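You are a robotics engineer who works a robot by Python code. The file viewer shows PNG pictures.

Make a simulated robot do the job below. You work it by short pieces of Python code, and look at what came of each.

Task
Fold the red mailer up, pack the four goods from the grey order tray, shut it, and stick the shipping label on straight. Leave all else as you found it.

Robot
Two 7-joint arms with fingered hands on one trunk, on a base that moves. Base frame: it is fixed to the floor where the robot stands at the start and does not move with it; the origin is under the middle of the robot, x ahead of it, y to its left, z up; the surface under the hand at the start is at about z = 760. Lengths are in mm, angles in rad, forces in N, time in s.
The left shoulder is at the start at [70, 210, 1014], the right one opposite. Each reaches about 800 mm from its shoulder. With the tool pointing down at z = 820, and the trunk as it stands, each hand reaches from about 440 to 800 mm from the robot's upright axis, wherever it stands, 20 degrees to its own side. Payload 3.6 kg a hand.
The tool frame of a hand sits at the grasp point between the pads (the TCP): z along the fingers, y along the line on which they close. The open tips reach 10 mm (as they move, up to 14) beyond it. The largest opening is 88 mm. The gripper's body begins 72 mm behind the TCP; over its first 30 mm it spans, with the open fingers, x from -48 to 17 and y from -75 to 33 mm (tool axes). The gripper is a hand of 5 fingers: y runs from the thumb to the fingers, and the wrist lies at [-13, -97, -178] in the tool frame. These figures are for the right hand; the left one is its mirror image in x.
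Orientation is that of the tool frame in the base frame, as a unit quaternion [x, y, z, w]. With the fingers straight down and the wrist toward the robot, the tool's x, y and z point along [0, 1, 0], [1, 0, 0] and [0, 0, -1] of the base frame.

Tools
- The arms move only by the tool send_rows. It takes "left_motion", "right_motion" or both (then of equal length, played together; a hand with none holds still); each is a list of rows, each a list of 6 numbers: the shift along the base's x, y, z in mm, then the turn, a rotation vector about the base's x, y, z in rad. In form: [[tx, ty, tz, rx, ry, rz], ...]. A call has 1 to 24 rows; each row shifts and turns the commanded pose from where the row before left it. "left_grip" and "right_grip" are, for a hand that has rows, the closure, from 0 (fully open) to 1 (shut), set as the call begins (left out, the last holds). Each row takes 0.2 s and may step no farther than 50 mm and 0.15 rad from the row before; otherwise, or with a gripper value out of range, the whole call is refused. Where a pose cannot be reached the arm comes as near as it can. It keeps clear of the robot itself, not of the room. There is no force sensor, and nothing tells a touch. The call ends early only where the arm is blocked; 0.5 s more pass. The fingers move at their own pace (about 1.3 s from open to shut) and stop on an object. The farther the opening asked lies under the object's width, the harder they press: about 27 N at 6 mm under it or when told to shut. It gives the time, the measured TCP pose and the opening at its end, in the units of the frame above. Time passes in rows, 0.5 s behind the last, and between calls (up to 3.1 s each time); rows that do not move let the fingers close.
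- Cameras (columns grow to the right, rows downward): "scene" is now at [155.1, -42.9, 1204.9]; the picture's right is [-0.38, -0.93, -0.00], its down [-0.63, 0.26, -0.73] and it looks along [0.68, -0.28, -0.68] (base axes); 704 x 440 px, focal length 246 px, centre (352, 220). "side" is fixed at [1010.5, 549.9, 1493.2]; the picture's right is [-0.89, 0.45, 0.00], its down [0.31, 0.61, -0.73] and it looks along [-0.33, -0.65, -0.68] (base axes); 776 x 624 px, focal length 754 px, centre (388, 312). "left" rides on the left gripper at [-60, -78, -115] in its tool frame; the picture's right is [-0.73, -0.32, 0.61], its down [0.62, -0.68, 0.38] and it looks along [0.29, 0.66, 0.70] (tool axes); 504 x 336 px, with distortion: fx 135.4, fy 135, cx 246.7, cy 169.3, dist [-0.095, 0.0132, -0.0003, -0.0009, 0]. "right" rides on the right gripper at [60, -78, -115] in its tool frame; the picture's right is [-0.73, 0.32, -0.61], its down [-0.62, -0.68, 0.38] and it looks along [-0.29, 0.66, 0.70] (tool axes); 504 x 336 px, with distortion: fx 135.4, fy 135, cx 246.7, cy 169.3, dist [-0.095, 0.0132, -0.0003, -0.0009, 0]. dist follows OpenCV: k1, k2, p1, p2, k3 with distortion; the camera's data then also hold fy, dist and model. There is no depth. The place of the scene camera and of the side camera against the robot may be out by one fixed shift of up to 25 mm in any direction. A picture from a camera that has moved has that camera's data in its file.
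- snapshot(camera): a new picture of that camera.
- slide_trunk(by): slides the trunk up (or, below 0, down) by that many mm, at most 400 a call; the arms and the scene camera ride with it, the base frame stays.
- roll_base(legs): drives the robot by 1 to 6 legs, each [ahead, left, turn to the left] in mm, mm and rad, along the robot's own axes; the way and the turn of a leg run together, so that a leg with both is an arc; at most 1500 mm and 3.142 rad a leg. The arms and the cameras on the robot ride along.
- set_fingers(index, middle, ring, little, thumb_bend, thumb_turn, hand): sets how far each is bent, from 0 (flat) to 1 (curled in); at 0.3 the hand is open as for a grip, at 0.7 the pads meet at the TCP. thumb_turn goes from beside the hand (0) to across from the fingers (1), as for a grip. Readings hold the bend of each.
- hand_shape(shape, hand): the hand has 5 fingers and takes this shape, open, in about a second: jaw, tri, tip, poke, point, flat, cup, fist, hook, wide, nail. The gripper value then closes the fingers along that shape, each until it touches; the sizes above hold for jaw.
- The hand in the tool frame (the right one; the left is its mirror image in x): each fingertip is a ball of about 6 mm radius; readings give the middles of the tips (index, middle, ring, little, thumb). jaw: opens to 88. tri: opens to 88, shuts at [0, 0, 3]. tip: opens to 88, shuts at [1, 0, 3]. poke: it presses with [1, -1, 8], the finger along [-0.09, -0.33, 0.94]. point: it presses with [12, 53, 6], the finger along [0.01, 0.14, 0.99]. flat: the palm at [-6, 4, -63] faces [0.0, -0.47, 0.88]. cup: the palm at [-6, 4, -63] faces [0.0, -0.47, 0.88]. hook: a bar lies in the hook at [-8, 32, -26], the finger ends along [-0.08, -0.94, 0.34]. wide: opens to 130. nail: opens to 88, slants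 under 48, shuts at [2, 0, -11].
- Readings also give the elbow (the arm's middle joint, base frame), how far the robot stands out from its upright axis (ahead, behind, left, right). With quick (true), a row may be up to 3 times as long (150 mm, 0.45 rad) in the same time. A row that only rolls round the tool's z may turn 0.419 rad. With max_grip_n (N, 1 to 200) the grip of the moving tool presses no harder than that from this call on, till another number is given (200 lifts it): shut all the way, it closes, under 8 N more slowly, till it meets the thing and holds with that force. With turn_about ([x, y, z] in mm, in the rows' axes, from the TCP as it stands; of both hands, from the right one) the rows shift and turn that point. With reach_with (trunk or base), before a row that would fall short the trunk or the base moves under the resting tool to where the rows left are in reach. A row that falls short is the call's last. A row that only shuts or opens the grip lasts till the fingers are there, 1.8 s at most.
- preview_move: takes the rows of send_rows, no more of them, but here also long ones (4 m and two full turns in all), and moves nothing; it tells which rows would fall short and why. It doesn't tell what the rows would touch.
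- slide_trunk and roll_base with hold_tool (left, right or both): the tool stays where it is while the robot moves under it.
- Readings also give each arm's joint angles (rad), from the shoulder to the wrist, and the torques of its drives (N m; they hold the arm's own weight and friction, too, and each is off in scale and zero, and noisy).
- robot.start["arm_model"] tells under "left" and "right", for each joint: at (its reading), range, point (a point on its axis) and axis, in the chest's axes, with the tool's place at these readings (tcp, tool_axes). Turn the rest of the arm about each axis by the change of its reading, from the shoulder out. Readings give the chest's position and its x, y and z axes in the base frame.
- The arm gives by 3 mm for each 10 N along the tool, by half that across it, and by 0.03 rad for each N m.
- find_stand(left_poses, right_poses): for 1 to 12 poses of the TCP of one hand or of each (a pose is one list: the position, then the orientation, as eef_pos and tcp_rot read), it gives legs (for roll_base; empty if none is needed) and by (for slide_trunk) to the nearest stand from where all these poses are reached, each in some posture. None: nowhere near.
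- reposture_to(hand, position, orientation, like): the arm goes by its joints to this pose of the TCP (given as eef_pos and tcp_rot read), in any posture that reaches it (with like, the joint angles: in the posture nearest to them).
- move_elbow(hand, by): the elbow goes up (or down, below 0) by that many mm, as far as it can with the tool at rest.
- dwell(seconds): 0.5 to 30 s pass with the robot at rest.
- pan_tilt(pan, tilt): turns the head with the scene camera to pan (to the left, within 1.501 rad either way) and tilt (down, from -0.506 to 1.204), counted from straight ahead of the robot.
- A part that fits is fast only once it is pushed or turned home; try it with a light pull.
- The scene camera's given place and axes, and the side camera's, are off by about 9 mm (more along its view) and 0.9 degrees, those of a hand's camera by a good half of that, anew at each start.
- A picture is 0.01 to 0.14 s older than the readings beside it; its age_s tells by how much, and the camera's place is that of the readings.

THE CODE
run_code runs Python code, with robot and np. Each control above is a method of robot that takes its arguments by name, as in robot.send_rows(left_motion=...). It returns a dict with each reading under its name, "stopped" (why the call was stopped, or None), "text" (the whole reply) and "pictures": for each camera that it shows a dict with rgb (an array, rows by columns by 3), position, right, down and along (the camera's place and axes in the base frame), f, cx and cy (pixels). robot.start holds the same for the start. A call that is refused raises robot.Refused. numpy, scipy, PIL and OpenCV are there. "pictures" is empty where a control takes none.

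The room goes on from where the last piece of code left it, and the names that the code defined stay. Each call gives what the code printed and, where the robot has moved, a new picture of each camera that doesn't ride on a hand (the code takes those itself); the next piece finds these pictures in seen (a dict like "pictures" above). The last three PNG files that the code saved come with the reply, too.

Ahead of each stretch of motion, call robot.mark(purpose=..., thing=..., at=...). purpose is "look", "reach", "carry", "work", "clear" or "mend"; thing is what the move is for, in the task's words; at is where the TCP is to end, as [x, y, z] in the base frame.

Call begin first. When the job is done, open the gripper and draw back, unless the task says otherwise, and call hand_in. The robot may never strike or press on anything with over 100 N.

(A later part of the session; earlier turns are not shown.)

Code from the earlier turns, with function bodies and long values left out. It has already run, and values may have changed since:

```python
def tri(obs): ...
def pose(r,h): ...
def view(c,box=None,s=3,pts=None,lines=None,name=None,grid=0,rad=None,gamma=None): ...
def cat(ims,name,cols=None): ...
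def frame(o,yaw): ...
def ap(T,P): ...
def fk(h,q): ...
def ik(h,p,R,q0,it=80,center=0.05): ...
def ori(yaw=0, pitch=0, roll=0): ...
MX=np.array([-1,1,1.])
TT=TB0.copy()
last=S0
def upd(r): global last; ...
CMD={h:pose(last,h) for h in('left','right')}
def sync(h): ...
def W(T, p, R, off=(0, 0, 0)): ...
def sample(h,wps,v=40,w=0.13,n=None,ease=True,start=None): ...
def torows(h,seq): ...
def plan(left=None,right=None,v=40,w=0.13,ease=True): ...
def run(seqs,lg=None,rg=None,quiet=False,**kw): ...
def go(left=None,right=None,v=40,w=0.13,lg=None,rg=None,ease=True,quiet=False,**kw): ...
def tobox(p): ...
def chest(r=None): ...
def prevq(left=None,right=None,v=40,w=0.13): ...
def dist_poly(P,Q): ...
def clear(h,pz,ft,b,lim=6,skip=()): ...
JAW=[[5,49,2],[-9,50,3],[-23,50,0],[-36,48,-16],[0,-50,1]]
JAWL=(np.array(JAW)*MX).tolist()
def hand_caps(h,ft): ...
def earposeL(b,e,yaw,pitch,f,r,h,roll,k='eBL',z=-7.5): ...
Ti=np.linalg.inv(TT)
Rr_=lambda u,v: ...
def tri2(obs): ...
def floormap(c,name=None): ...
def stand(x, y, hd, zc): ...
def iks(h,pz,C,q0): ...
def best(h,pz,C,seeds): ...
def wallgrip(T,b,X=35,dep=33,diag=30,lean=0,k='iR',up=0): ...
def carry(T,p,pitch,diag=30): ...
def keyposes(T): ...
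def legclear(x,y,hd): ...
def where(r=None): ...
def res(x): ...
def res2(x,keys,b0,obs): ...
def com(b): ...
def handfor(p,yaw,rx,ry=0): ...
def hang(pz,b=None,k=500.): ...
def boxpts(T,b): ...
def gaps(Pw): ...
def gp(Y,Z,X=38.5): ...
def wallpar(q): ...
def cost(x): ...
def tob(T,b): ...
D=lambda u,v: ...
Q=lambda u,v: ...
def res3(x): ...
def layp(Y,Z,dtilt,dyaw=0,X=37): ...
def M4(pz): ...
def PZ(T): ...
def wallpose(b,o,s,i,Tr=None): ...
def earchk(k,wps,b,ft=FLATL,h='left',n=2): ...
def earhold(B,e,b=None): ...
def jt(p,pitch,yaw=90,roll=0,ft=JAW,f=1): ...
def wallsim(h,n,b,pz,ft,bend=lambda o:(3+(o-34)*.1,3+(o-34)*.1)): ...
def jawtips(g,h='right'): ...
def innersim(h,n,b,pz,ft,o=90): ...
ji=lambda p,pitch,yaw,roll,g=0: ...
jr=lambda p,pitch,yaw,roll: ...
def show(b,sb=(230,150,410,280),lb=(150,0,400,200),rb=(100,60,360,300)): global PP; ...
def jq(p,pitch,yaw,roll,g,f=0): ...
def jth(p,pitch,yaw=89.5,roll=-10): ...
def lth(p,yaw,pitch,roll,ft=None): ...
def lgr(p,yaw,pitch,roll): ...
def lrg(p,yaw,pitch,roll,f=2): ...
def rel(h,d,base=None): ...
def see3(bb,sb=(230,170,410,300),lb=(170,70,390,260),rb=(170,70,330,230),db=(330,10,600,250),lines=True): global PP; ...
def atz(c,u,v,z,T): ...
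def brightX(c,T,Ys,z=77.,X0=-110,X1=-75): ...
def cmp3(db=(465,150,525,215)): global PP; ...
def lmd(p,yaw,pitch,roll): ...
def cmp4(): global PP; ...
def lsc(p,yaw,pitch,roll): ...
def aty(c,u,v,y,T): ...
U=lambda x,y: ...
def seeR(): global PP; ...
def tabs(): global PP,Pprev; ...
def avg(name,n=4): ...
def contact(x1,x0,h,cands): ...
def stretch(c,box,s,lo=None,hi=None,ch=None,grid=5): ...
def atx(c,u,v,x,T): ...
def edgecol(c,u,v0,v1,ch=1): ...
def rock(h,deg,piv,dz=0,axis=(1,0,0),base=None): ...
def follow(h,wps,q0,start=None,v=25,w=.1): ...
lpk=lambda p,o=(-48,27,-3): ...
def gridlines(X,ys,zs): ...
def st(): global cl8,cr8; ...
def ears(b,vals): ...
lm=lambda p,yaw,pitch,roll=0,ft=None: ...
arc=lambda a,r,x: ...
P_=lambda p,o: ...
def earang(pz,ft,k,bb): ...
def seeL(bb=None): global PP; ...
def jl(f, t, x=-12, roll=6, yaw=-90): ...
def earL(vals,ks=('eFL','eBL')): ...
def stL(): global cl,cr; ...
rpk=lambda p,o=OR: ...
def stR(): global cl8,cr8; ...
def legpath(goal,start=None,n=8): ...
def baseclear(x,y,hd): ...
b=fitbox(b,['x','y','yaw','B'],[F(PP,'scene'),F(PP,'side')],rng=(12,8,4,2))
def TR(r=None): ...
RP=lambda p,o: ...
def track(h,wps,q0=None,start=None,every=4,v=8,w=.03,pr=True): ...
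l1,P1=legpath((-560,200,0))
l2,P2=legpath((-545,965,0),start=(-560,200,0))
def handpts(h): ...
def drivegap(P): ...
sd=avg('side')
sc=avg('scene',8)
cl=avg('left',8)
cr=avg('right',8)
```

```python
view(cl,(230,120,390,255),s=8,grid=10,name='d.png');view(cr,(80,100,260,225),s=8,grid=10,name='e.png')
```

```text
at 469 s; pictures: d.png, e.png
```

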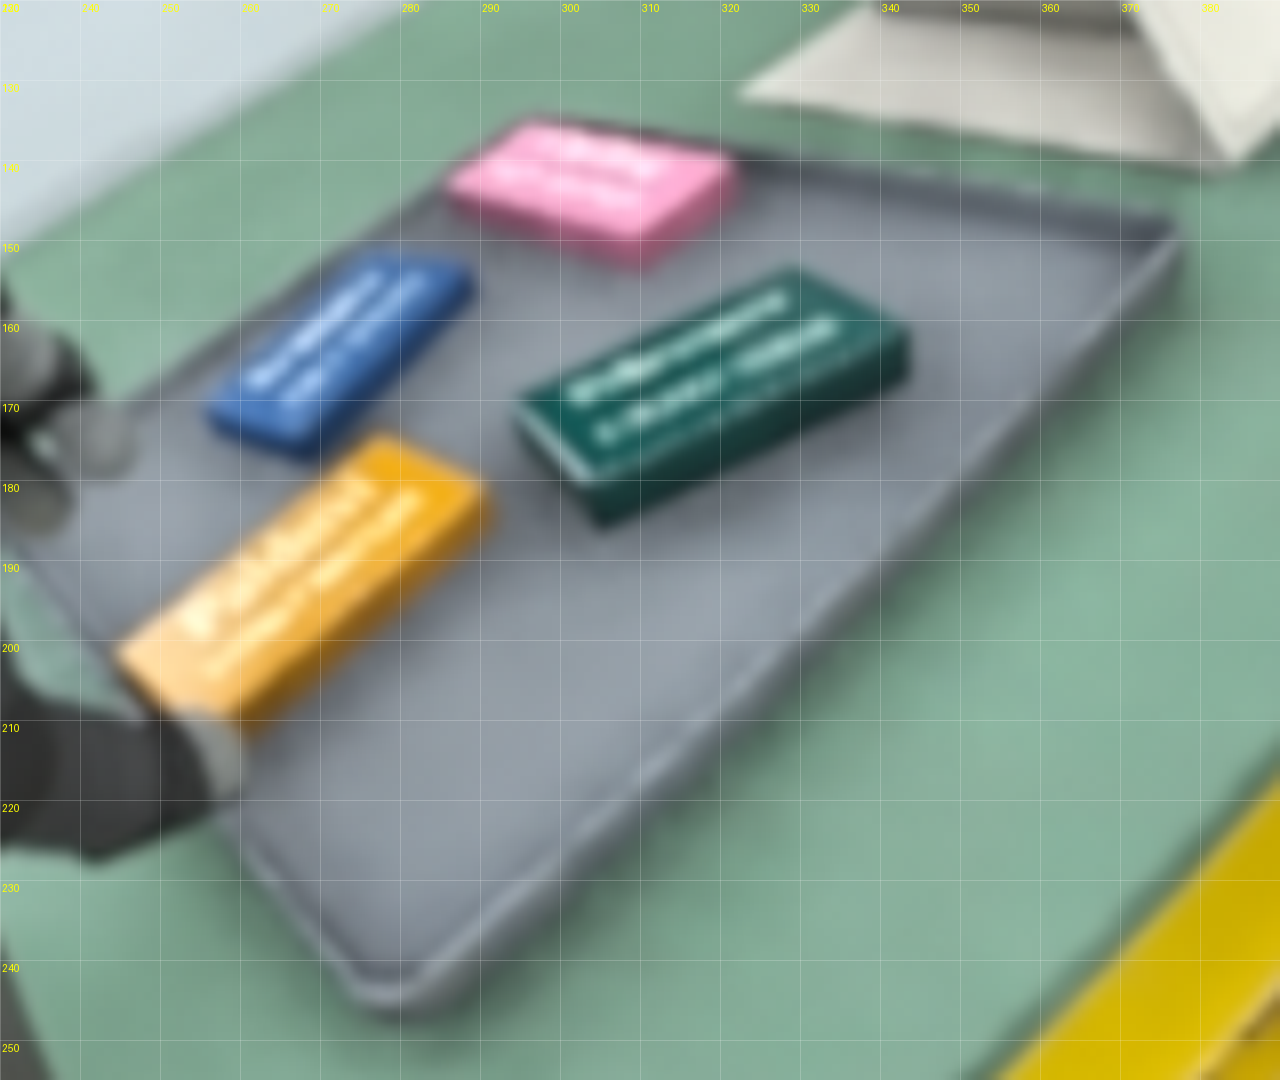

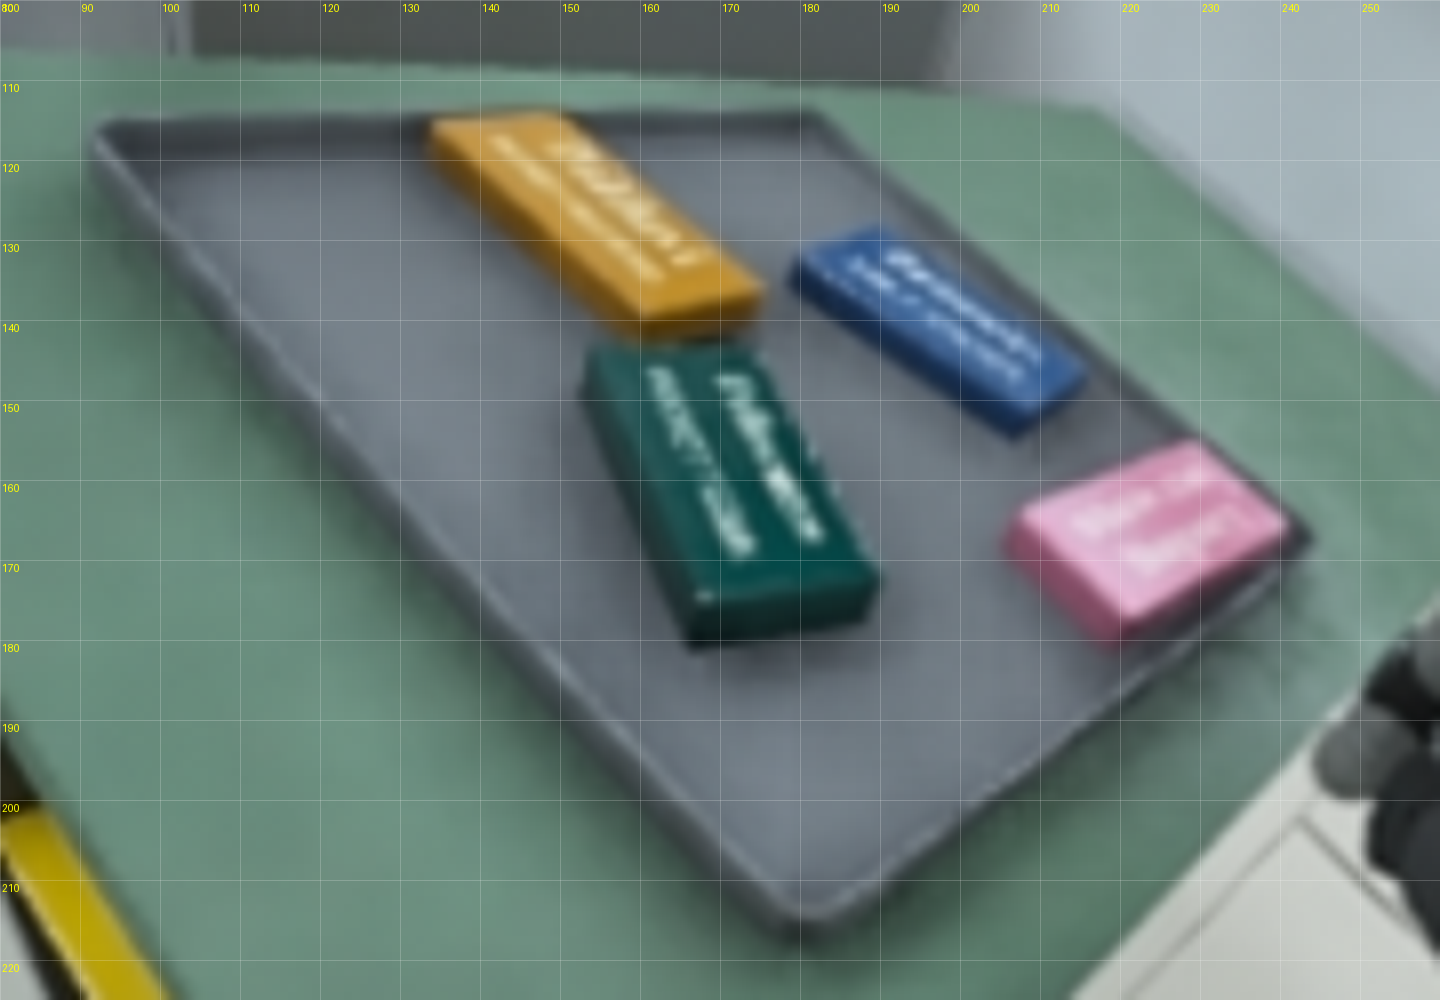

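```python
from scipy.optimize import least_squares
S_={'orange':[(160,403),(523,378),(524,503),(150,530)],'teal':[(623,445),(942,523),(897,658),(568,572)],'blue':[(452,198),(760,143),(795,255),(472,315)],'pink':[(907,124),(1066,124),(1087,365),(912,367)],'tray':[(197,120),(1097,100),(1190,767),(80,797)]}
L_={'orange':[(115,655),(382,433),(487,485),None],'teal':[(515,402),(793,265),(910,330),(592,483)],'blue':[(205,408),(385,252),(472,265),(295,437)],'pink':[(445,183),(530,120),(732,157),(635,235)],'tray':[None,None,(1185,218),(385,1010)]}
R_={'orange':[(558,112),(765,288),(643,315),(430,122)],'teal':[(745,345),(880,572),(700,598),(590,347)],'blue':[(880,226),(1087,375),(1025,413),(795,255)],'pink':[(1195,438),(1288,522),(1128,615),(1018,512)],'tray':[(820,108),(1318,538),(805,930),(85,125)]}
G={}
for k in S_:
    P=[]
    for i in range(4):
        ob=[(sc,262+S_[k][i][0]/9,165+S_[k][i][1]/9)]
        if L_[k][i]: ob.append((cl,230+L_[k][i][0]/8,120+L_[k][i][1]/8))
        if R_[k][i]: ob.append((cr,80+R_[k][i][0]/8,100+R_[k][i][1]/8))
        X,e=tri(ob); P.append(ap(Ti,X)); print(k,i,np.round(P[-1],1),np.round(e,1))
    P=np.array(P); c=P.mean(0); ex=(P[0]+P[1]-P[2]-P[3])/2; ey=(P[0]+P[3]-P[1]-P[2])/2
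    print('  centre',np.round(c,1),'X-size',round(np.linalg.norm(ex),1),'yaw',round(np.degrees(np.arctan2(ex[1],ex[0])),1),'Y-size',round(np.linalg.norm(ey),1),'yaw',round(np.degrees(np.arctan2(-ey[0],ey[1])),1))
    G[k]=P
# bench edges as seen from here
for u,v in [(237,283),(283,130),(500,288)]: print(np.round(atz(sc,u,v,0,TT),1))
print('board corners', np.round(atz(sc,413,249,0,TT),1), np.round(atz(sc,405.6,194.6,0,TT),1), np.round(atz(sc,429.2,127,264,TT),1), np.round(atz(sc,630,130.3,264,TT),1))
```

```text
orange 0 [  34.1 1147.    19.7] [1.4 1.5 1.5]
orange 1 [  45.6 1032.8   20.3] [1.4 1.5 1.6]
orange 2 [  -2.2 1028.4   19.6] [1.3 1.9 1.8]
orange 3 [ -12.2 1143.7   16.1] [0.1 0.1]
  centre [  16.3 1088.    18.9] X-size 47.3 yaw 4.7 Y-size 115.3 yaw 5.3
teal 0 [ 14.9 999.9  25.3] [0.9 0.7 1.6]
teal 1 [ -9.9 902.1  23.5] [0.6 0.8 0.4]
teal 2 [-57.6 915.3  23.5] [0.8 1.  0.4]
teal 3 [ -29.7 1012.4   23.8] [1.3 1.6 1.2]
  centre [-20.6 957.4  24. ] X-size 47.9 yaw -15.5 Y-size 100.9 yaw -15.1
blue 0 [ 122.9 1064.    19. ] [2.  1.2 1.4]
blue 1 [146.1 958.4  19.5] [5.1 3.1 2.5]
blue 2 [ 98.6 947.5  19.1] [1.8 0.9 2. ]
blue 3 [  72.8 1052.    18.6] [1.6 1.9 2.1]
  centre [ 110.1 1005.5   19. ] X-size 50.2 yaw 13.2 Y-size 107.8 yaw 13.1
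pink 0 [159.6 909.1  21.2] [1.5 0.8 1. ]
pink 1 [159.7 855.3  22.4] [0.2 1.4 1.6]
pink 2 [ 51.9 854.1  23.1] [0.2 1.3 1.4]
pink 3 [ 52.6 907.8  20.4] [2.2 1.3 1.5]
  centre [106.  881.6  21.8] X-size 107.4 yaw 0.7 Y-size 53.8 yaw -0.4
tray 0 [ 165.  1161.    13.9] [0.1 0.1]
tray 1 [177.  843.9  15.3] [1.8 1.8]
tray 2 [-88.2 830.8  17.2] [1.7 2.7 2. ]
tray 3 [-103.3 1144.7   16.8] [1.4 1.9 1.3]
  centre [ 37.6 995.1  15.8] X-size 267.2 yaw 3.2 Y-size 315.8 yaw 2.5
[-176.2 1217.8    0. ]
[ 439.1 1216.1    0. ]
[-178.1  583.7    0. ]
board corners [-75.4 779.1   0. ] [115.4 777.6   0. ] [ 73.5 779.5 264. ] [ 69.8 358.8 264. ]
at 469 s; pictures: none, as the robot has not moved
```

```python
for nm,ob in [('teal NL bottom',[(sc,262+570/9,165+607/9),(cl,230+605/8,120+530/8),(cr,80+580/8,100+397/8)]),('teal NR bottom',[(sc,262+895/9,165+690/9),(cl,230+908/8,120+378/8),(cr,80+692/8,100+650/8)]),('pink NR bottom',[(sc,262+1082/9,165+402/9),(cl,230+735/8,120+198/8),(cr,80+1108/8,100+650/8)])]:
    X,e=tri(ob); print(nm,np.round(ap(Ti,X),1),np.round(e,1))
print(JAW,JAWL)
am=robot.start['arm_model']['left']; print([np.round(j['range'],2) for j in am['joints']] if 'joints' in am else am)
```

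```text
teal NL bottom [ -30.1 1012.7    4.9] [1.9 1.8 1.6]
teal NR bottom [-56.4 914.6   3.9] [1.4 1.9 1.1]
pink NR bottom [ 52.7 854.    4.5] [0.9 1.9 0.9]
[[5, 49, 2], [-9, 50, 3], [-23, 50, 0], [-36, 48, -16], [0, -50, 1]] [[-5.0, 49.0, 2.0], [9.0, 50.0, 3.0], [23.0, 50.0, 0.0], [36.0, 48.0, -16.0], [-0.0, -50.0, 1.0]]
{'at': array([ 2.18,  0.35, -1.72,  1.45,  1.56, -1.41,  1.11]), 'range': array([[-1.15,  2.97],
       [-0.4 ,  2.57],
       [-2.57,  2.57],
       [ 0.03,  2.51],
       [-2.86,  2.86],
       [-1.41,  1.41],
       [-3.  ,  3.  ]]), 'point': array([[ 67.9, 143.5,   0.1],
       [ 67.9, 211.4,   0.1],
       [138.6, 242.8,  49.8],
       [314.2, 289.1, 168.1],
       [376.9, 219.9, 196.6],
       [465.7,  45.2, 224.6],
       [499. ,  45.1, 180.8]]), 'axis': array([[ 0.  , -1.  ,  0.  ],
       [-0.58,  0.  ,  0.82],
       [-0.77, -0.34, -0.54],
       [ 0.53,  0.13, -0.84],
       [-0.45,  0.88, -0.14],
       [-0.71, -0.45, -0.54],
       [-0.6 ,  0.  ,  0.8 ]]), 'slides': [False, False, False, False, False, False, False], 'tcp': array([563.1,  32.4,  47.1]), 'tool_axes': array([[-0.,  1., -0.],
       [ 1.,  0.,  0.],
       [ 0., -0., -1.]])}
at 469 s; pictures: none, as the robot has not moved
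```

```python
view(cr,(0,0,260,130),s=5,grid=20,name='d.png',gamma=.7); view(sc,(0,30,280,310),s=4,grid=20,name='e.png')
```

```text
at 469 s; pictures: d.png, e.png
```

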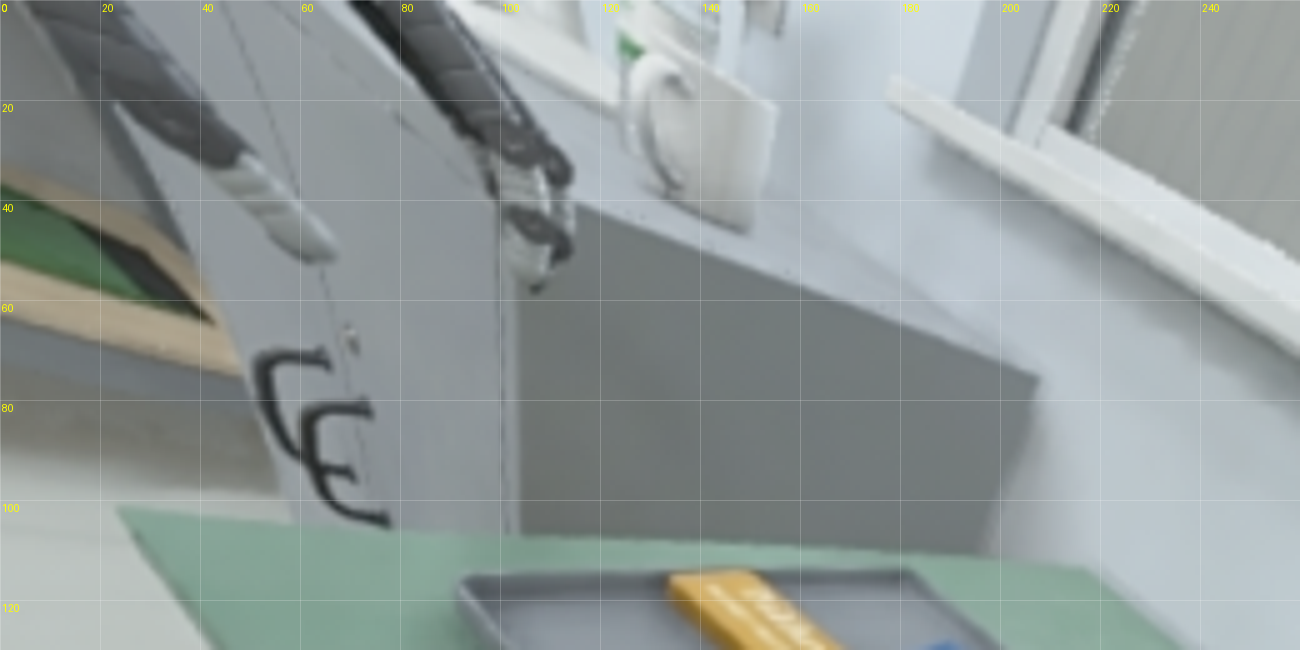

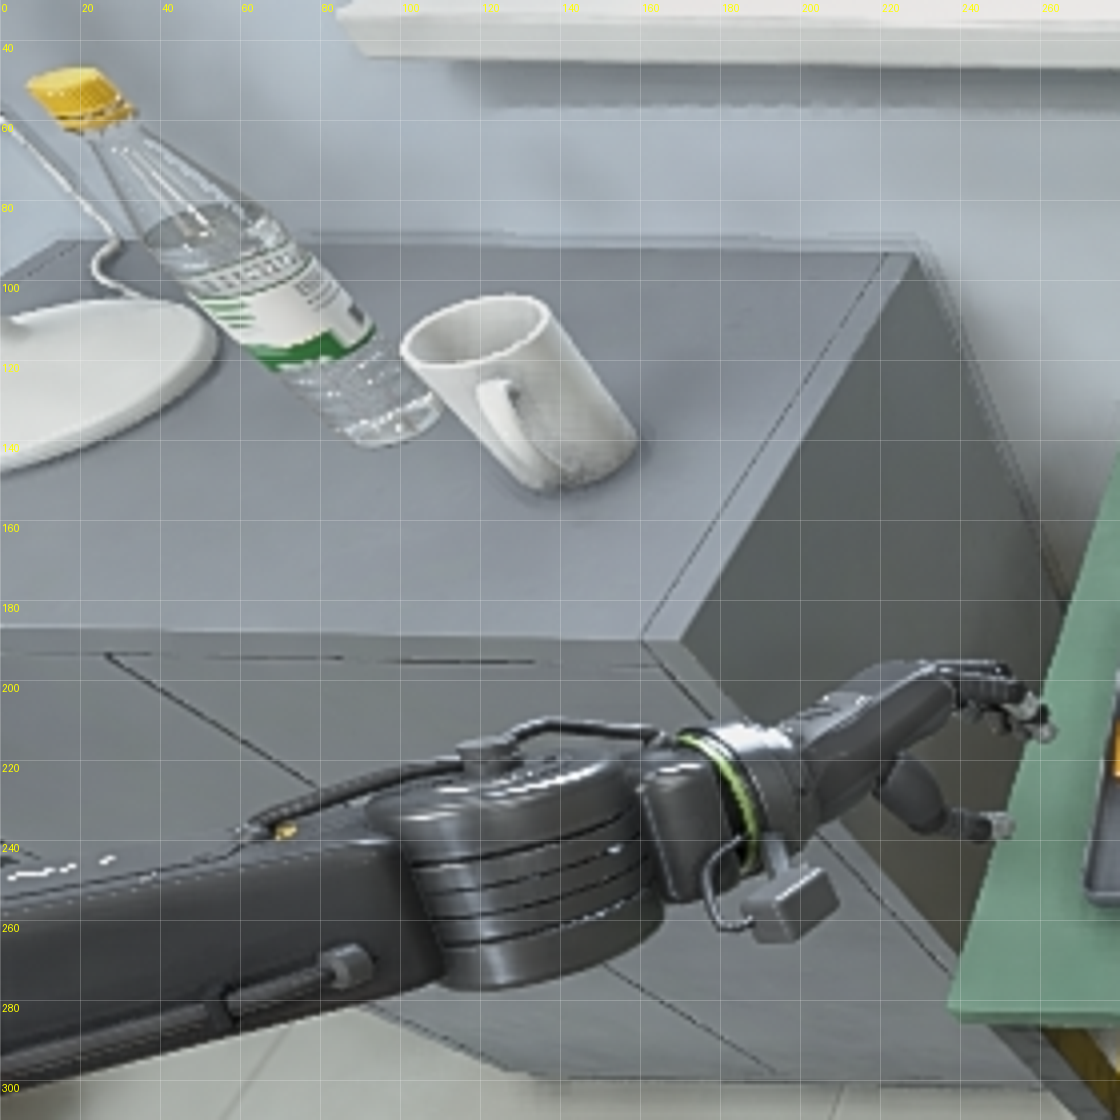

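```python
X,e=tri([(sc,229,93.5),(cr,208,75.5)]); cb=ap(Ti,X); print('cab back corner',np.round(cb),e)
print('front corner',np.round(atz(sc,170,190,cb[2],TT)),'mug',np.round(atz(sc,143,143,cb[2],TT)),'bottle',np.round(atz(sc,99,133,cb[2],TT)))
B_=lambda p,o: W(TT,np.array(p,float),ori(*o))
def jawtips(h,op):
    y=op/2+6; t=np.array([[5,y,3],[-9,y,4.4],[-23,y,0],[-36,y+1,-12],[0,-y,2.]]); return t*(MX if h=='left' else 1)
GD={'orange':[16.3,1088,5.0,47.3,115.3,19.5],'teal':[-20.6,957.4,-15.3,48,101,24],'blue':[110,1005.5,13.1,50,108,19],'pink':[106,881.6,90.,54,107.4,22]}
def cub(P,x,y,yaw,sx,sy,z1,z0=0):
    T=frame((x,y,(z0+z1)/2),np.radians(yaw)); q=np.abs(ap(np.linalg.inv(T),P))-[sx/2,sy/2,(z1-z0)/2]
    return np.linalg.norm(np.maximum(q,0),axis=1)+np.minimum(q.max(1),0)
def boarddist(P):
    Q=np.array([[-78,358,0],[-78,780,0],[73,780,264],[73,358,264.]]); return dist_poly(P,Q)
def tclear(h,pz,op,lim=15,goods=None):
    N,P,Rr=hand_caps(h,jawtips(h,op)); P=ap(Ti,pz[0]+P@pz[1].T); out=[]
    D={k:cub(P,*v) for k,v in GD.items() if goods is None or k in goods}; D['board']=boarddist(P); D['floor']=P[:,2]-4
    C=G['tray']
    for i,n in enumerate(['far','right','near','left']):
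        a,c=C[i],C[(i+1)%4]; m=(a+c)/2; D['rim '+n]=cub(P,m[0],m[1],np.degrees(np.arctan2(*(c-a)[1::-1])),np.linalg.norm(c-a),4,16)
    for k,d in D.items():
        d=d-Rr; j=d.argmin()
        if d[j]<lim: out.append(f'{k}:{N[j]} {d[j]:.0f}')
    return ' | '.join(out)
def armgap(h,q):
    pts=ap(Ti,ap(chest(),fk(h,q)[2])); L=np.vstack([np.linspace(pts[3],pts[5],12),np.linspace(pts[1],pts[3],8)]); 
    return 'elb',np.round(pts[3]),'board',round((boarddist(L)-55).min()),'cab',round((cub(L,220,1750,0,450,800,cb[2])-55).min())
for h,k,o in [('right','teal',(-15.3,0,0)),('left','orange',(5,0,0))]:
    g=GD[k]; pz=B_((g[0],g[1],16),o); up=B_((g[0],g[1],80),o); print(h,tclear(h,pz,70)); q,ep,mg=track(h,[up,pz],every=8); print(ep,mg,armgap(h,q)); print(prevq(**{h:[up,pz]}))
```

```text
cab back corner [ 455. 1379.  130.] [1.7813938944992038, 1.7813938944993901]
front corner [   5. 1384.  130.] mug [ 182. 1540.  130.] bottle [ 226. 1694.  130.]
right teal:thumb 10 | floor:middle 1
0 [ 459. -185.  157.] ep  0 mg 0.21 [ 0.89  1.31 -1.25  2.31  0.54 -0.65  1.12]
8 [ 480. -130.  134.] ep  0 mg 0.26 [ 0.91  0.99 -1.26  2.25  0.42 -1.1   1.28]
16 [501. -75. 111.] ep  0 mg 0.00 [ 0.97  0.67 -1.32  2.07  0.38 -1.41  1.41]
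24 [522. -21.  88.] ep  0 mg 0.00 [ 1.4   0.36 -1.81  1.78  0.66 -1.41  1.84]
32 [529.  -1.  40.] ep  0 mg 0.06 [ 1.36  0.22 -1.91  1.57  0.7  -1.36  1.91]
35 [529.  -1.  16.] ep  0 mg 0.09 [ 1.32  0.2  -1.93  1.52  0.66 -1.32  1.92]
0.0 0.0 ('elb', array([-183.,  713.,  316.]), 'board', 143, 'cab', 346)
9 rows: every row is in reach
left orange:thumb 10 | floor:middle 1
0 [456. 187. 145.] ep  0 mg 0.22 [ 1.41  1.33 -1.9   2.29  0.23 -0.51  1.56]
8 [503. 162. 118.] ep  0 mg 0.38 [ 1.46  1.04 -1.9   2.13  0.43 -0.82  1.57]
16 [550. 138.  90.] ep  0 mg 0.39 [ 1.48  0.74 -1.91  1.87  0.64 -1.02  1.55]
24 [567. 129.  40.] ep  0 mg 0.40 [ 1.4   0.6  -1.93  1.66  0.64 -1.02  1.57]
27 [567. 129.  16.] ep  0 mg 0.43 [ 1.35  0.57 -1.94  1.61  0.6  -0.98  1.59]
0.0 0.22 ('elb', array([-219., 1311.,  332.]), 'board', 273, 'cab', 191)
8 rows: every row is in reach
at 469 s; pictures: scene, side
```

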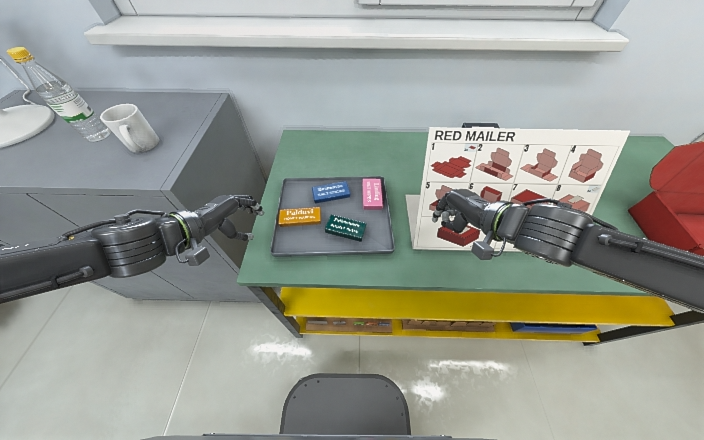

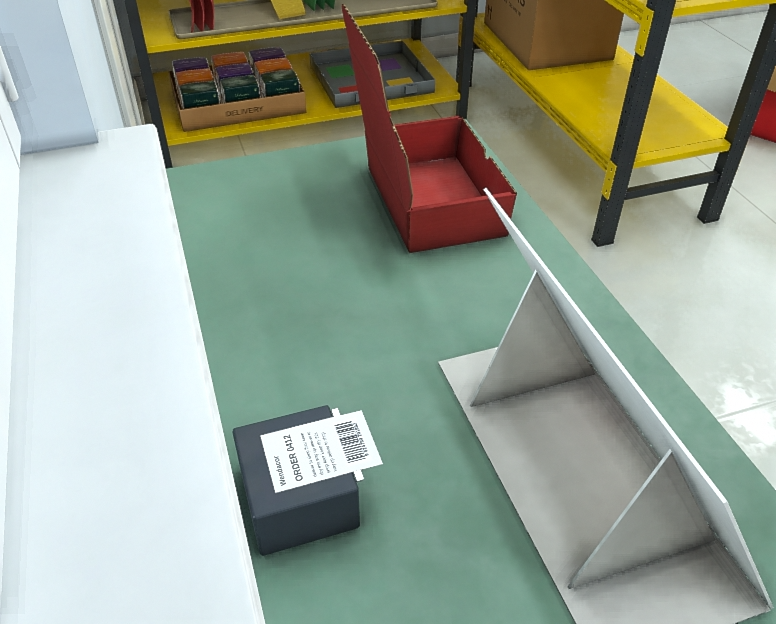

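```python
def Tstand(st): return TT@frame((st[0],st[1],0),np.radians(st[2]))
def vchest(st,dz=0):
    C=Tstand(st)@np.linalg.inv(TR())@chest(); C[2,3]+=dz; return C
def vtrack(h,wps,st,q0,start,every=6,pr=True,dz=0,v=10,w=.04):
    C=vchest(st,dz); Ci=np.linalg.inv(C); q=np.array(q0,float); S=sample(h,wps,v,w,ease=False,start=start); worst=9; mep=0; m6=9
    for i,x in enumerate(S):
        q,ep,er,mg,pts=ik(h,ap(Ci,x[0]),Ci[:3,:3]@x[1],q,it=15,center=0.0); worst=min(worst,mg); mep=max(mep,ep); m6=min(m6,abs(q[5]))
        if pr and (i%every==0 or i==len(S)-1): print(i,np.round(tobox(x[0])),f'ep{ep:3.0f} mg{mg:5.2f}',np.round(q,2),'elb',np.round(tobox(ap(C,pts[3]))))
    return q,round(mep,1),round(worst,2),round(m6,2)
st=(-500,34,-3.2)
VP=lambda st,p,o: W(Tstand(st),np.array(p,float),ori(*o))
for h,s in [('left',1),('right',-1)]:
    s0=VP(st,(450,190*s,150),(-20*s,20,-18*s))
    wps=[P_((0,50*s,135),(-80*s,3,0)),P_((15,38*s,100),(-90*s,3,0)),P_((15,38*s,14),(-90*s,3,0))]
    print(h,vtrack(h,wps,st,last[h+'_joint angles'],s0,every=8))
    for x in wps: print('   ',clear(h,x,jawtips(h,62),b,lim=40))
```

```text
0 [-29. 186. 149.] ep  0 mg 0.22 [ 1.43  1.36 -1.91  2.29  0.25 -0.44  1.5 ] elb [-320.  504.  379.]
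8 [-21. 148. 145.] ep  0 mg 0.33 [ 1.68  1.18 -2.13  2.19  0.6  -0.31  1.08] elb [-268.  484.  401.]
16 [-13. 110. 141.] ep  0 mg 0.10 [ 1.97  0.85 -2.46  2.06  0.85 -0.09  0.86] elb [-202.  429.  465.]
24 [ -5.  73. 137.] ep  0 mg 0.00 [ 2.05  0.55 -2.57  1.91  0.06  0.14  1.64] elb [-158.  356.  504.]
32 [ 11.  41. 110.] ep  0 mg 0.05 [ 1.93  0.37 -2.52  1.65 -0.02  0.39  1.56] elb [-127.  305.  481.]
40 [15. 38. 34.] ep  0 mg 0.10 [ 1.69  0.33 -2.47  1.47 -0.06  0.41  1.44] elb [-113.  294.  415.]
42 [15. 38. 14.] ep  0 mg 0.11 [ 1.63  0.32 -2.46  1.42 -0.06  0.41  1.42] elb [-112.  291.  398.]
left (array([ 1.63,  0.32, -2.46,  1.42, -0.06,  0.41,  1.42]), np.float64(0.3), np.float64(0.0), np.float64(0.02))
    
    lid:palm 34 | sL:thumb 38 | iL:thumb 38
    base:thumb 2 | B:palm 21 | lid:palm 21 | eFL:thumb 33 | eBL:wrist 22 | dL:wristj 25 | oL:wrist 21 | sL:wrist 18 | iL:wrist 18 | bench:thumb 4
0 [ -29. -185.  149.] ep  0 mg 0.22 [ 0.81  1.36 -1.24  2.29  0.44 -0.49  1.23] elb [-335. -504.  345.]
8 [ -21. -147.  145.] ep  0 mg 0.32 [ 1.06  1.22 -1.42  2.19  0.9  -0.48  0.64] elb [-292. -489.  341.]
16 [ -13. -110.  141.] ep  0 mg 0.45 [ 1.23  1.06 -1.53  2.06  1.3  -0.55  0.13] elb [-243. -464.  344.]
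24 [ -5. -72. 137.] ep  0 mg 0.60 [ 1.3   0.87 -1.55  1.91  1.55 -0.71 -0.27] elb [-196. -425.  343.]
32 [ 11. -41. 110.] ep  0 mg 0.55 [ 1.27  0.66 -1.54  1.65  1.76 -0.86 -0.7 ] elb [-160. -376.  327.]
40 [ 15. -38.  34.] ep  0 mg 0.61 [ 1.14  0.58 -1.56  1.47  1.78 -0.81 -0.92] elb [-160. -353.  288.]
42 [ 15. -38.  14.] ep  0 mg 0.63 [ 1.1   0.56 -1.56  1.42  1.79 -0.79 -0.96] elb [-162. -347.  278.]
right (array([ 1.1 ,  0.56, -1.56,  1.42,  1.79, -0.79, -0.96]), np.float64(0.0), np.float64(0.22), np.float64(0.47))
    
    lid:palm 34 | sR:thumb 38 | iR:thumb 38
    base:thumb 2 | B:palm 21 | lid:palm 21 | eFR:thumb 33 | eBR:wrist 23 | dR:wristj 17 | oR:wrist 21 | sR:wrist 18 | iR:wrist 18 | bench:thumb 4
at 469 s; pictures: none, as the robot has not moved
```

```python
def wl(p): return [float(round(x,1)) for x in p]
def hgap(pl,pr,ol=70,orr=70):
    N1,P1,R1=hand_caps('left',jawtips('left',ol)); N2,P2,R2=hand_caps('right',jawtips('right',orr))
    A=pl[0]+P1@pl[1].T; Bq=pr[0]+P2@pr[1].T; D=np.linalg.norm(A[:,None]-Bq[None],axis=2)-R1[:,None]-R2[None]; return round(D.min())
g=GD['teal']; o=(g[2],2,0)
wr=[B_((g[0]-8,g[1]-25,85),(g[2]+4,5,2)),B_((g[0],g[1],48),o),B_((g[0],g[1],16.5),o)]
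wlft=[B_((-30,1160,115),(-6,10,-10))]
sq=plan(wlft,wr,v=35)
print([hgap(a,c) for a,c in zip(sq['left'],sq['right'])]); print([tclear('right',x,88 if i<2 else 72,25,goods=['blue','orange','pink']) for i,x in enumerate(sq['right'])])
robot.mark(purpose='reach',thing='teal carton (goods) in the grey order tray',at=wl(wr[-1][0]))
upd(robot.hand_shape(shape='jaw',hand='right'))
r=run(sq,lg=.2,rg=.18,quiet=True,max_grip_n=15)
for h in('left','right'): print(h,np.round(ap(Ti,pose(r,h)[0]),1),np.round(pose(r,h)[0]-CMD[h][0],1),r[h+'_opening'],r[h+'_joint angles'])
cr=avg('right',3); cl=avg('left',3)
def gl(v,z0=4):
    T=TT@frame((v[0],v[1],0),np.radians(v[2])); c=np.array([[1,1],[1,-1],[-1,-1],[-1,1],[1,1]])*[v[3]/2,v[4]/2]
    return [ap(T,np.c_[c,np.full(5,v[5])])]+[ap(T,np.array([[*p,z0],[*p,v[5]]])) for p in c[:4]]
LL=sum([gl(v) for v in GD.values()],[])
cat([view(cl,(130,70,400,300),s=3,lines=LL),view(cr,(110,70,380,300),s=3,lines=LL)],'a.png')
```

```text
[324, 291, 241, 191, 142, 98, 72, 68, 74]
['', 'board:little 22', '', '', '', '', '', 'floor:thumb 19', 'floor:thumb 2 | rim near:thumb 24']
left [ -30.7 1160.2  115.7] [-0.7  0.3  0.7] 69.2 [1.475, 1.105, -1.911, 2.079, 0.466, -0.737, 1.494]
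right [-21.3 958.1  17.5] [-0.6  0.8  1. ] 72.0 [1.358, 0.185, -1.986, 1.559, 0.649, -1.337, 1.99]
at 472 s; pictures: scene, side, a.png
```

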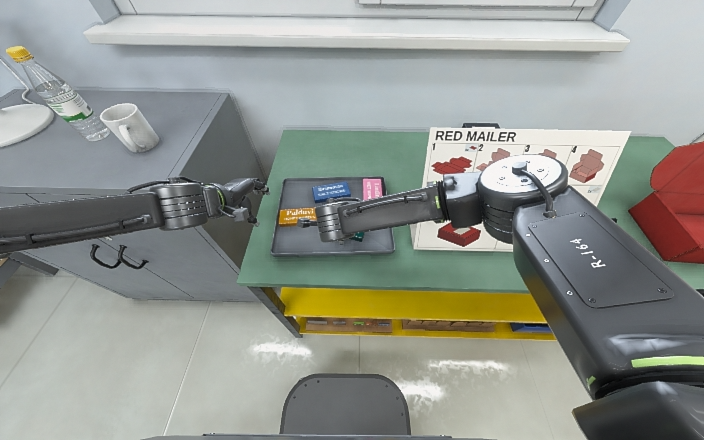

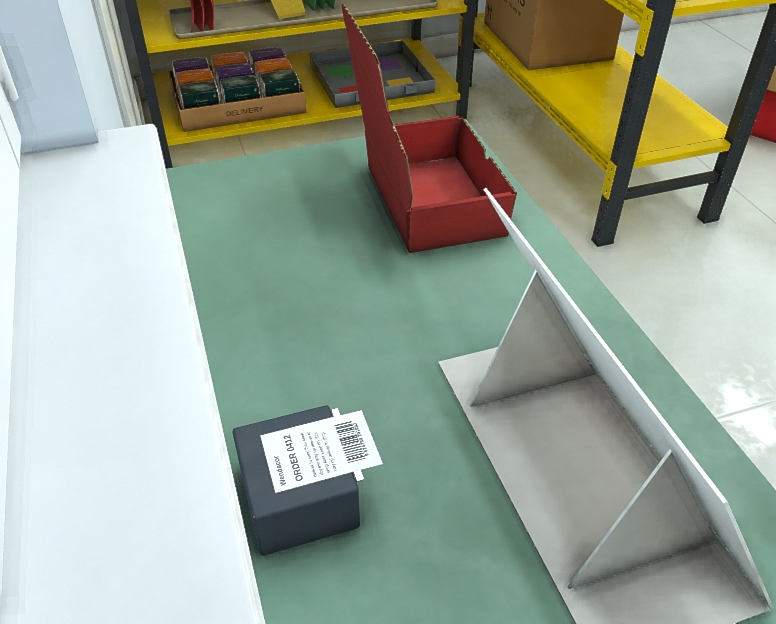

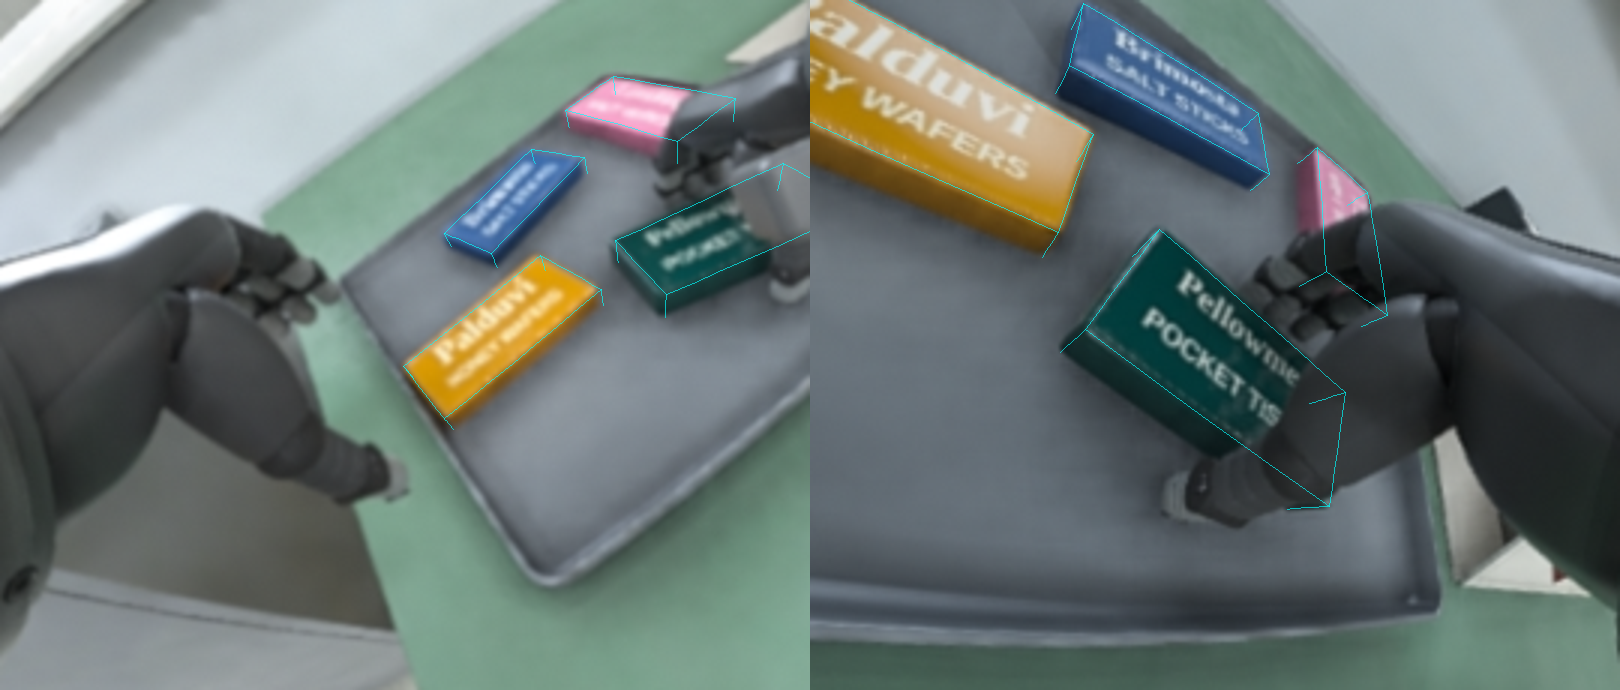

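```python
robot.mark(purpose='reach',thing='teal carton (goods): grip',at=wl(CMD['right'][0]))
r=upd(robot.send_rows(right_motion=[[0,0,0,0,0,0]],right_grip=1.0,max_grip_n=15))
print(r['clock'],r['right_opening'],r['right_fingertips'],np.round(ap(Ti,pose(r,'right')[0]),1),r['right_bend'])
cr=avg('right',3); view(cr,(110,70,380,300),s=3,lines=LL,name='a.png')
```

```text
473.6 45.6 [[4.4, 29.1, 3.6], [-9.0, 27.7, 3.9], [-22.5, 28.4, 0.1], [-36.4, 26.8, -10.5], [1.0, -31.2, 2.5]] [-21.2 957.9  17.3] [0.49, 0.5, 0.51, 0.54, 0.49, 0.99]
at 474 s; pictures: scene, side, a.png
```

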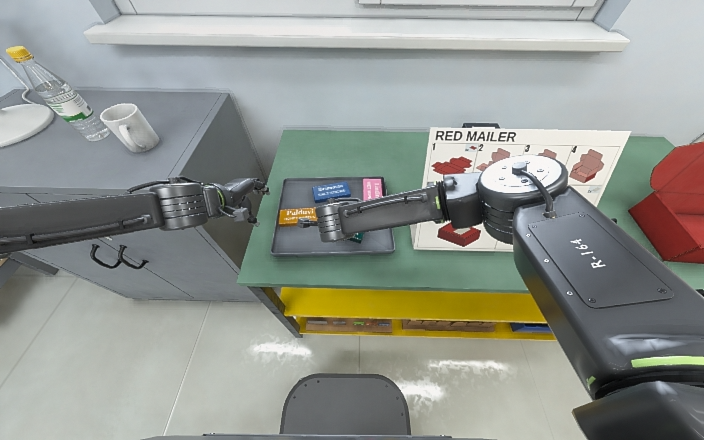

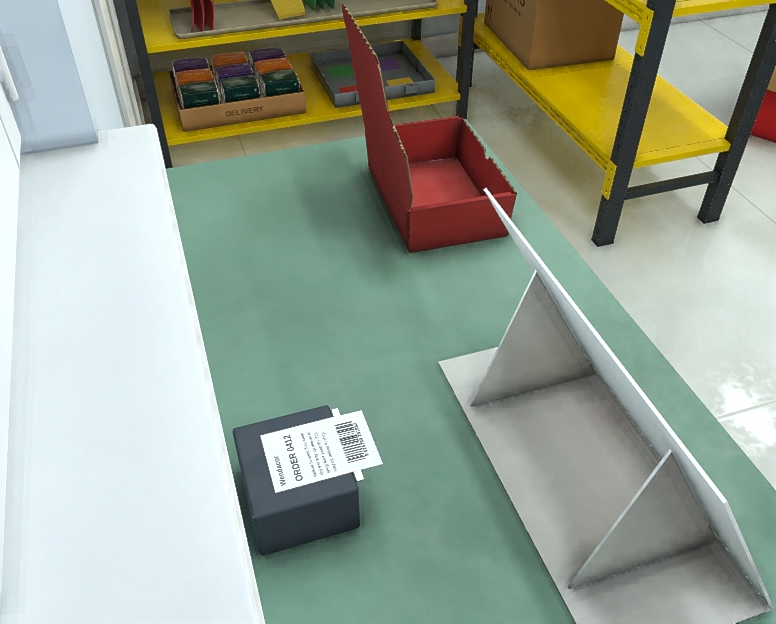

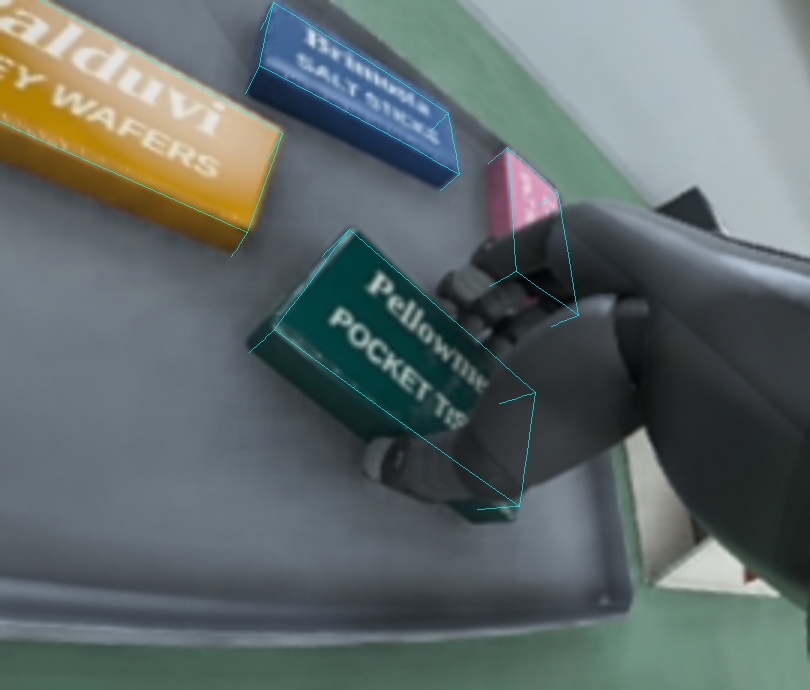

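```python
g=GD['teal']; TRAV={'right':((452,-175,145),(28,10,6)),'left':((452,175,145),(-28,10,-6))}
wr=[B_((g[0],g[1],55),(g[2],2,0)),B_((g[0]-25,g[1]-50,105),(0,6,3)),RP(*TRAV['right'])]
g2=GD['orange']; o=(g2[2],0,0)
wlft=[B_((-5,1118,90),(0,4,-4)),B_((g2[0],g2[1],50),o),B_((g2[0],g2[1],15.8),o)]
n=9; sR=sample('right',wr,n=n); sL=sample('left',wlft,n=7)
sq={'right':sR+[sR[-1]]*1,'left':[CMD['left']]*3+sL}
print([hgap(a,c,70,48) for a,c in zip(sq['left'],sq['right'])]); print([tclear('right',x,48,25,goods=['blue','orange','pink']) for x in sq['right']]);print([tclear('left',x,70,12,goods=['blue','orange','pink']) for x in sq['left']])
print(np.round(np.abs(np.array(torows('right',sq['right']))).max(0),3))
robot.mark(purpose='reach',thing='orange carton (goods); the teal one is lifted out of the tray',at=wl(wlft[-1][0]))
r=run(sq,quiet=True)
for h in('left','right'): print(h,np.round(ap(Ti,pose(r,h)[0]),1),np.round(pose(r,h)[0]-CMD[h][0],1),r[h+'_opening'],r[h+'_joint angles'])
cr=avg('right',3); cl=avg('left',3)
cat([view(cl,(130,70,400,300),s=3,lines=LL),view(cr,(110,70,380,300),s=3)],'a.png')
```

```text
[63, 60, 87, 104, 123, 145, 174, 172, 182, 183]
['floor:thumb 20', '', '', '', '', '', '', '', '', '']
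['', '', '', '', '', '', '', '', 'orange:middle 11', 'orange:thumb 10 | floor:middle 1']
[15.59 26.16 29.05  0.01  0.03  0.11]
left [  18.  1088.5   16.1] [1.7 0.2 0.3] 69.2 [1.347, 0.581, -1.934, 1.628, 0.586, -0.991, 1.6]
right [-95.8 783.1 144.8] [ 0.7  0.1 -0.2] 44.3 [1.728, 1.211, -2.135, 2.29, 0.609, -0.593, 1.145]
at 477 s; pictures: scene, side, a.png
```

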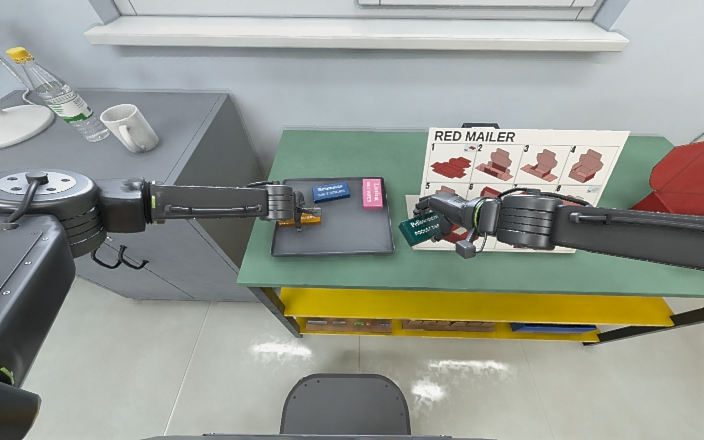

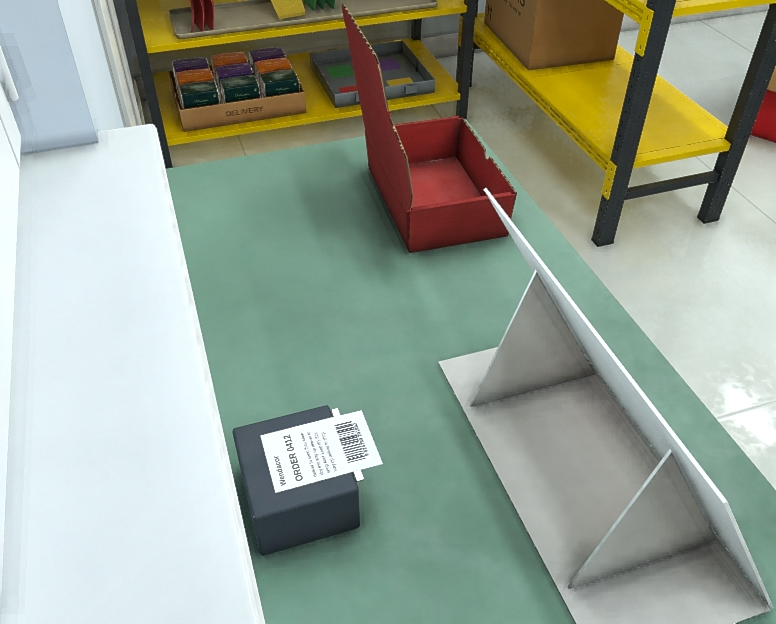

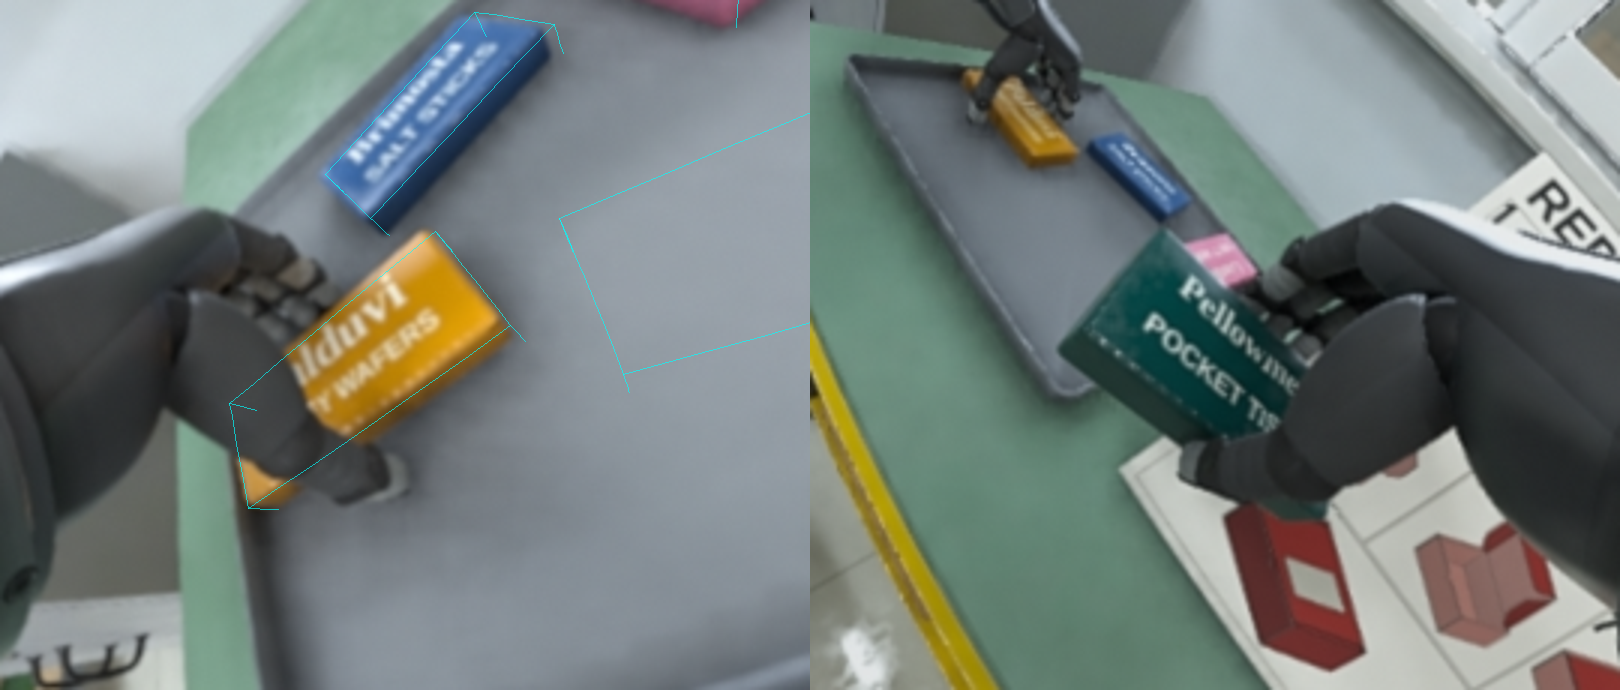

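```python
r=upd(robot.send_rows(left_motion=[[0,0,0,0,0,0]],left_grip=1.0,max_grip_n=15))
print(r['clock'],r['left_opening'],r['left_fingertips'],r['left_bend'])
assert 38<r['left_opening']<52
wlft=[B_((g2[0],g2[1],55),(g2[2],0,0)),B_((-30,1105,108),(-8,5,-3)),RP(*TRAV['left'])]
robot.mark(purpose='carry',thing='orange and teal cartons (goods) to the red mailer',at=wl(P_((15,38,14),(0,0,0))[0]))
r=go(left=wlft,v=35,quiet=True)
for h in('left','right'): print(h,np.round(ap(Ti,pose(r,h)[0]),1),np.round(pose(r,h)[0]-CMD[h][0],1),r[h+'_opening'],r[h+'_joint angles'],r[h+'_fingertips'])
cr=avg('right',3); cl=avg('left',3)
cat([view(cl,(130,70,400,300),s=3),view(cr,(110,70,380,300),s=3)],'a.png')
la,Pa=legpath((-555,190,0)); lb,Pb=legpath((-500,34,-3.2),start=(-555,190,0)); print(la,lb,drivegap(Pa),drivegap(Pb),[round(baseclear(*p)) for p in Pb])
lc,Pc=legpath((-500,34,-3.2),n=16); print(lc,drivegap(Pc),np.round(Pc[::3]))
```

```text
478.6 43.4 [[-4.7, 28.8, 2.8], [9.6, 28.8, 3.3], [23.5, 29.6, -0.7], [36.3, 26.3, -10.4], [-1.4, -28.4, 2.0]] [0.49, 0.49, 0.5, 0.54, 0.53, 1.0]
left [ -98.6 1135.7  146. ] [1.  2.7 1. ] 42.0 [1.653, 1.237, -2.033, 2.286, 0.674, -0.602, 1.059] [[-6.1, 29.2, 3.1], [9.6, 29.3, 2.8], [24.0, 28.0, 0.2], [35.6, 23.6, -9.9], [-0.1, -28.2, 1.8]]
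right [-95.6 783.6 144.8] [ 0.9  0.6 -0.2] 43.1 [1.737, 1.21, -2.136, 2.29, 0.623, -0.595, 1.136] [[5.6, 28.0, 3.4], [-9.0, 27.7, 3.9], [-22.6, 26.5, -0.9], [-35.6, 23.7, -10.2], [0.0, -30.7, 2.2]]
[-7.868238240285649, -764.3787439125148, -0.006981317007977318] [59.34204435876261, -154.42355747901652, -0.05585053606381855] [51, 52, 53, 53, 54, 54, 55, 56] [56, 47, 47, 84, 999, 999, 999, 999] [112, 103, 94, 85, 76, 67, 59, 51]
[72.2844006833741, -919.0597005234625, -0.06283185307179587] [51, 48, 44, 41, 38, 35, 25, 21, 18, 14, 11, 8, 6, 24, 999, 999] [[-550.  954.    0.]
 [-535.  771.   -0.]
 [-523.  587.   -1.]
 [-513.  403.   -2.]
 [-505.  218.   -2.]
 [-500.   34.   -3.]]
at 481 s; pictures: scene, side, a.png
```

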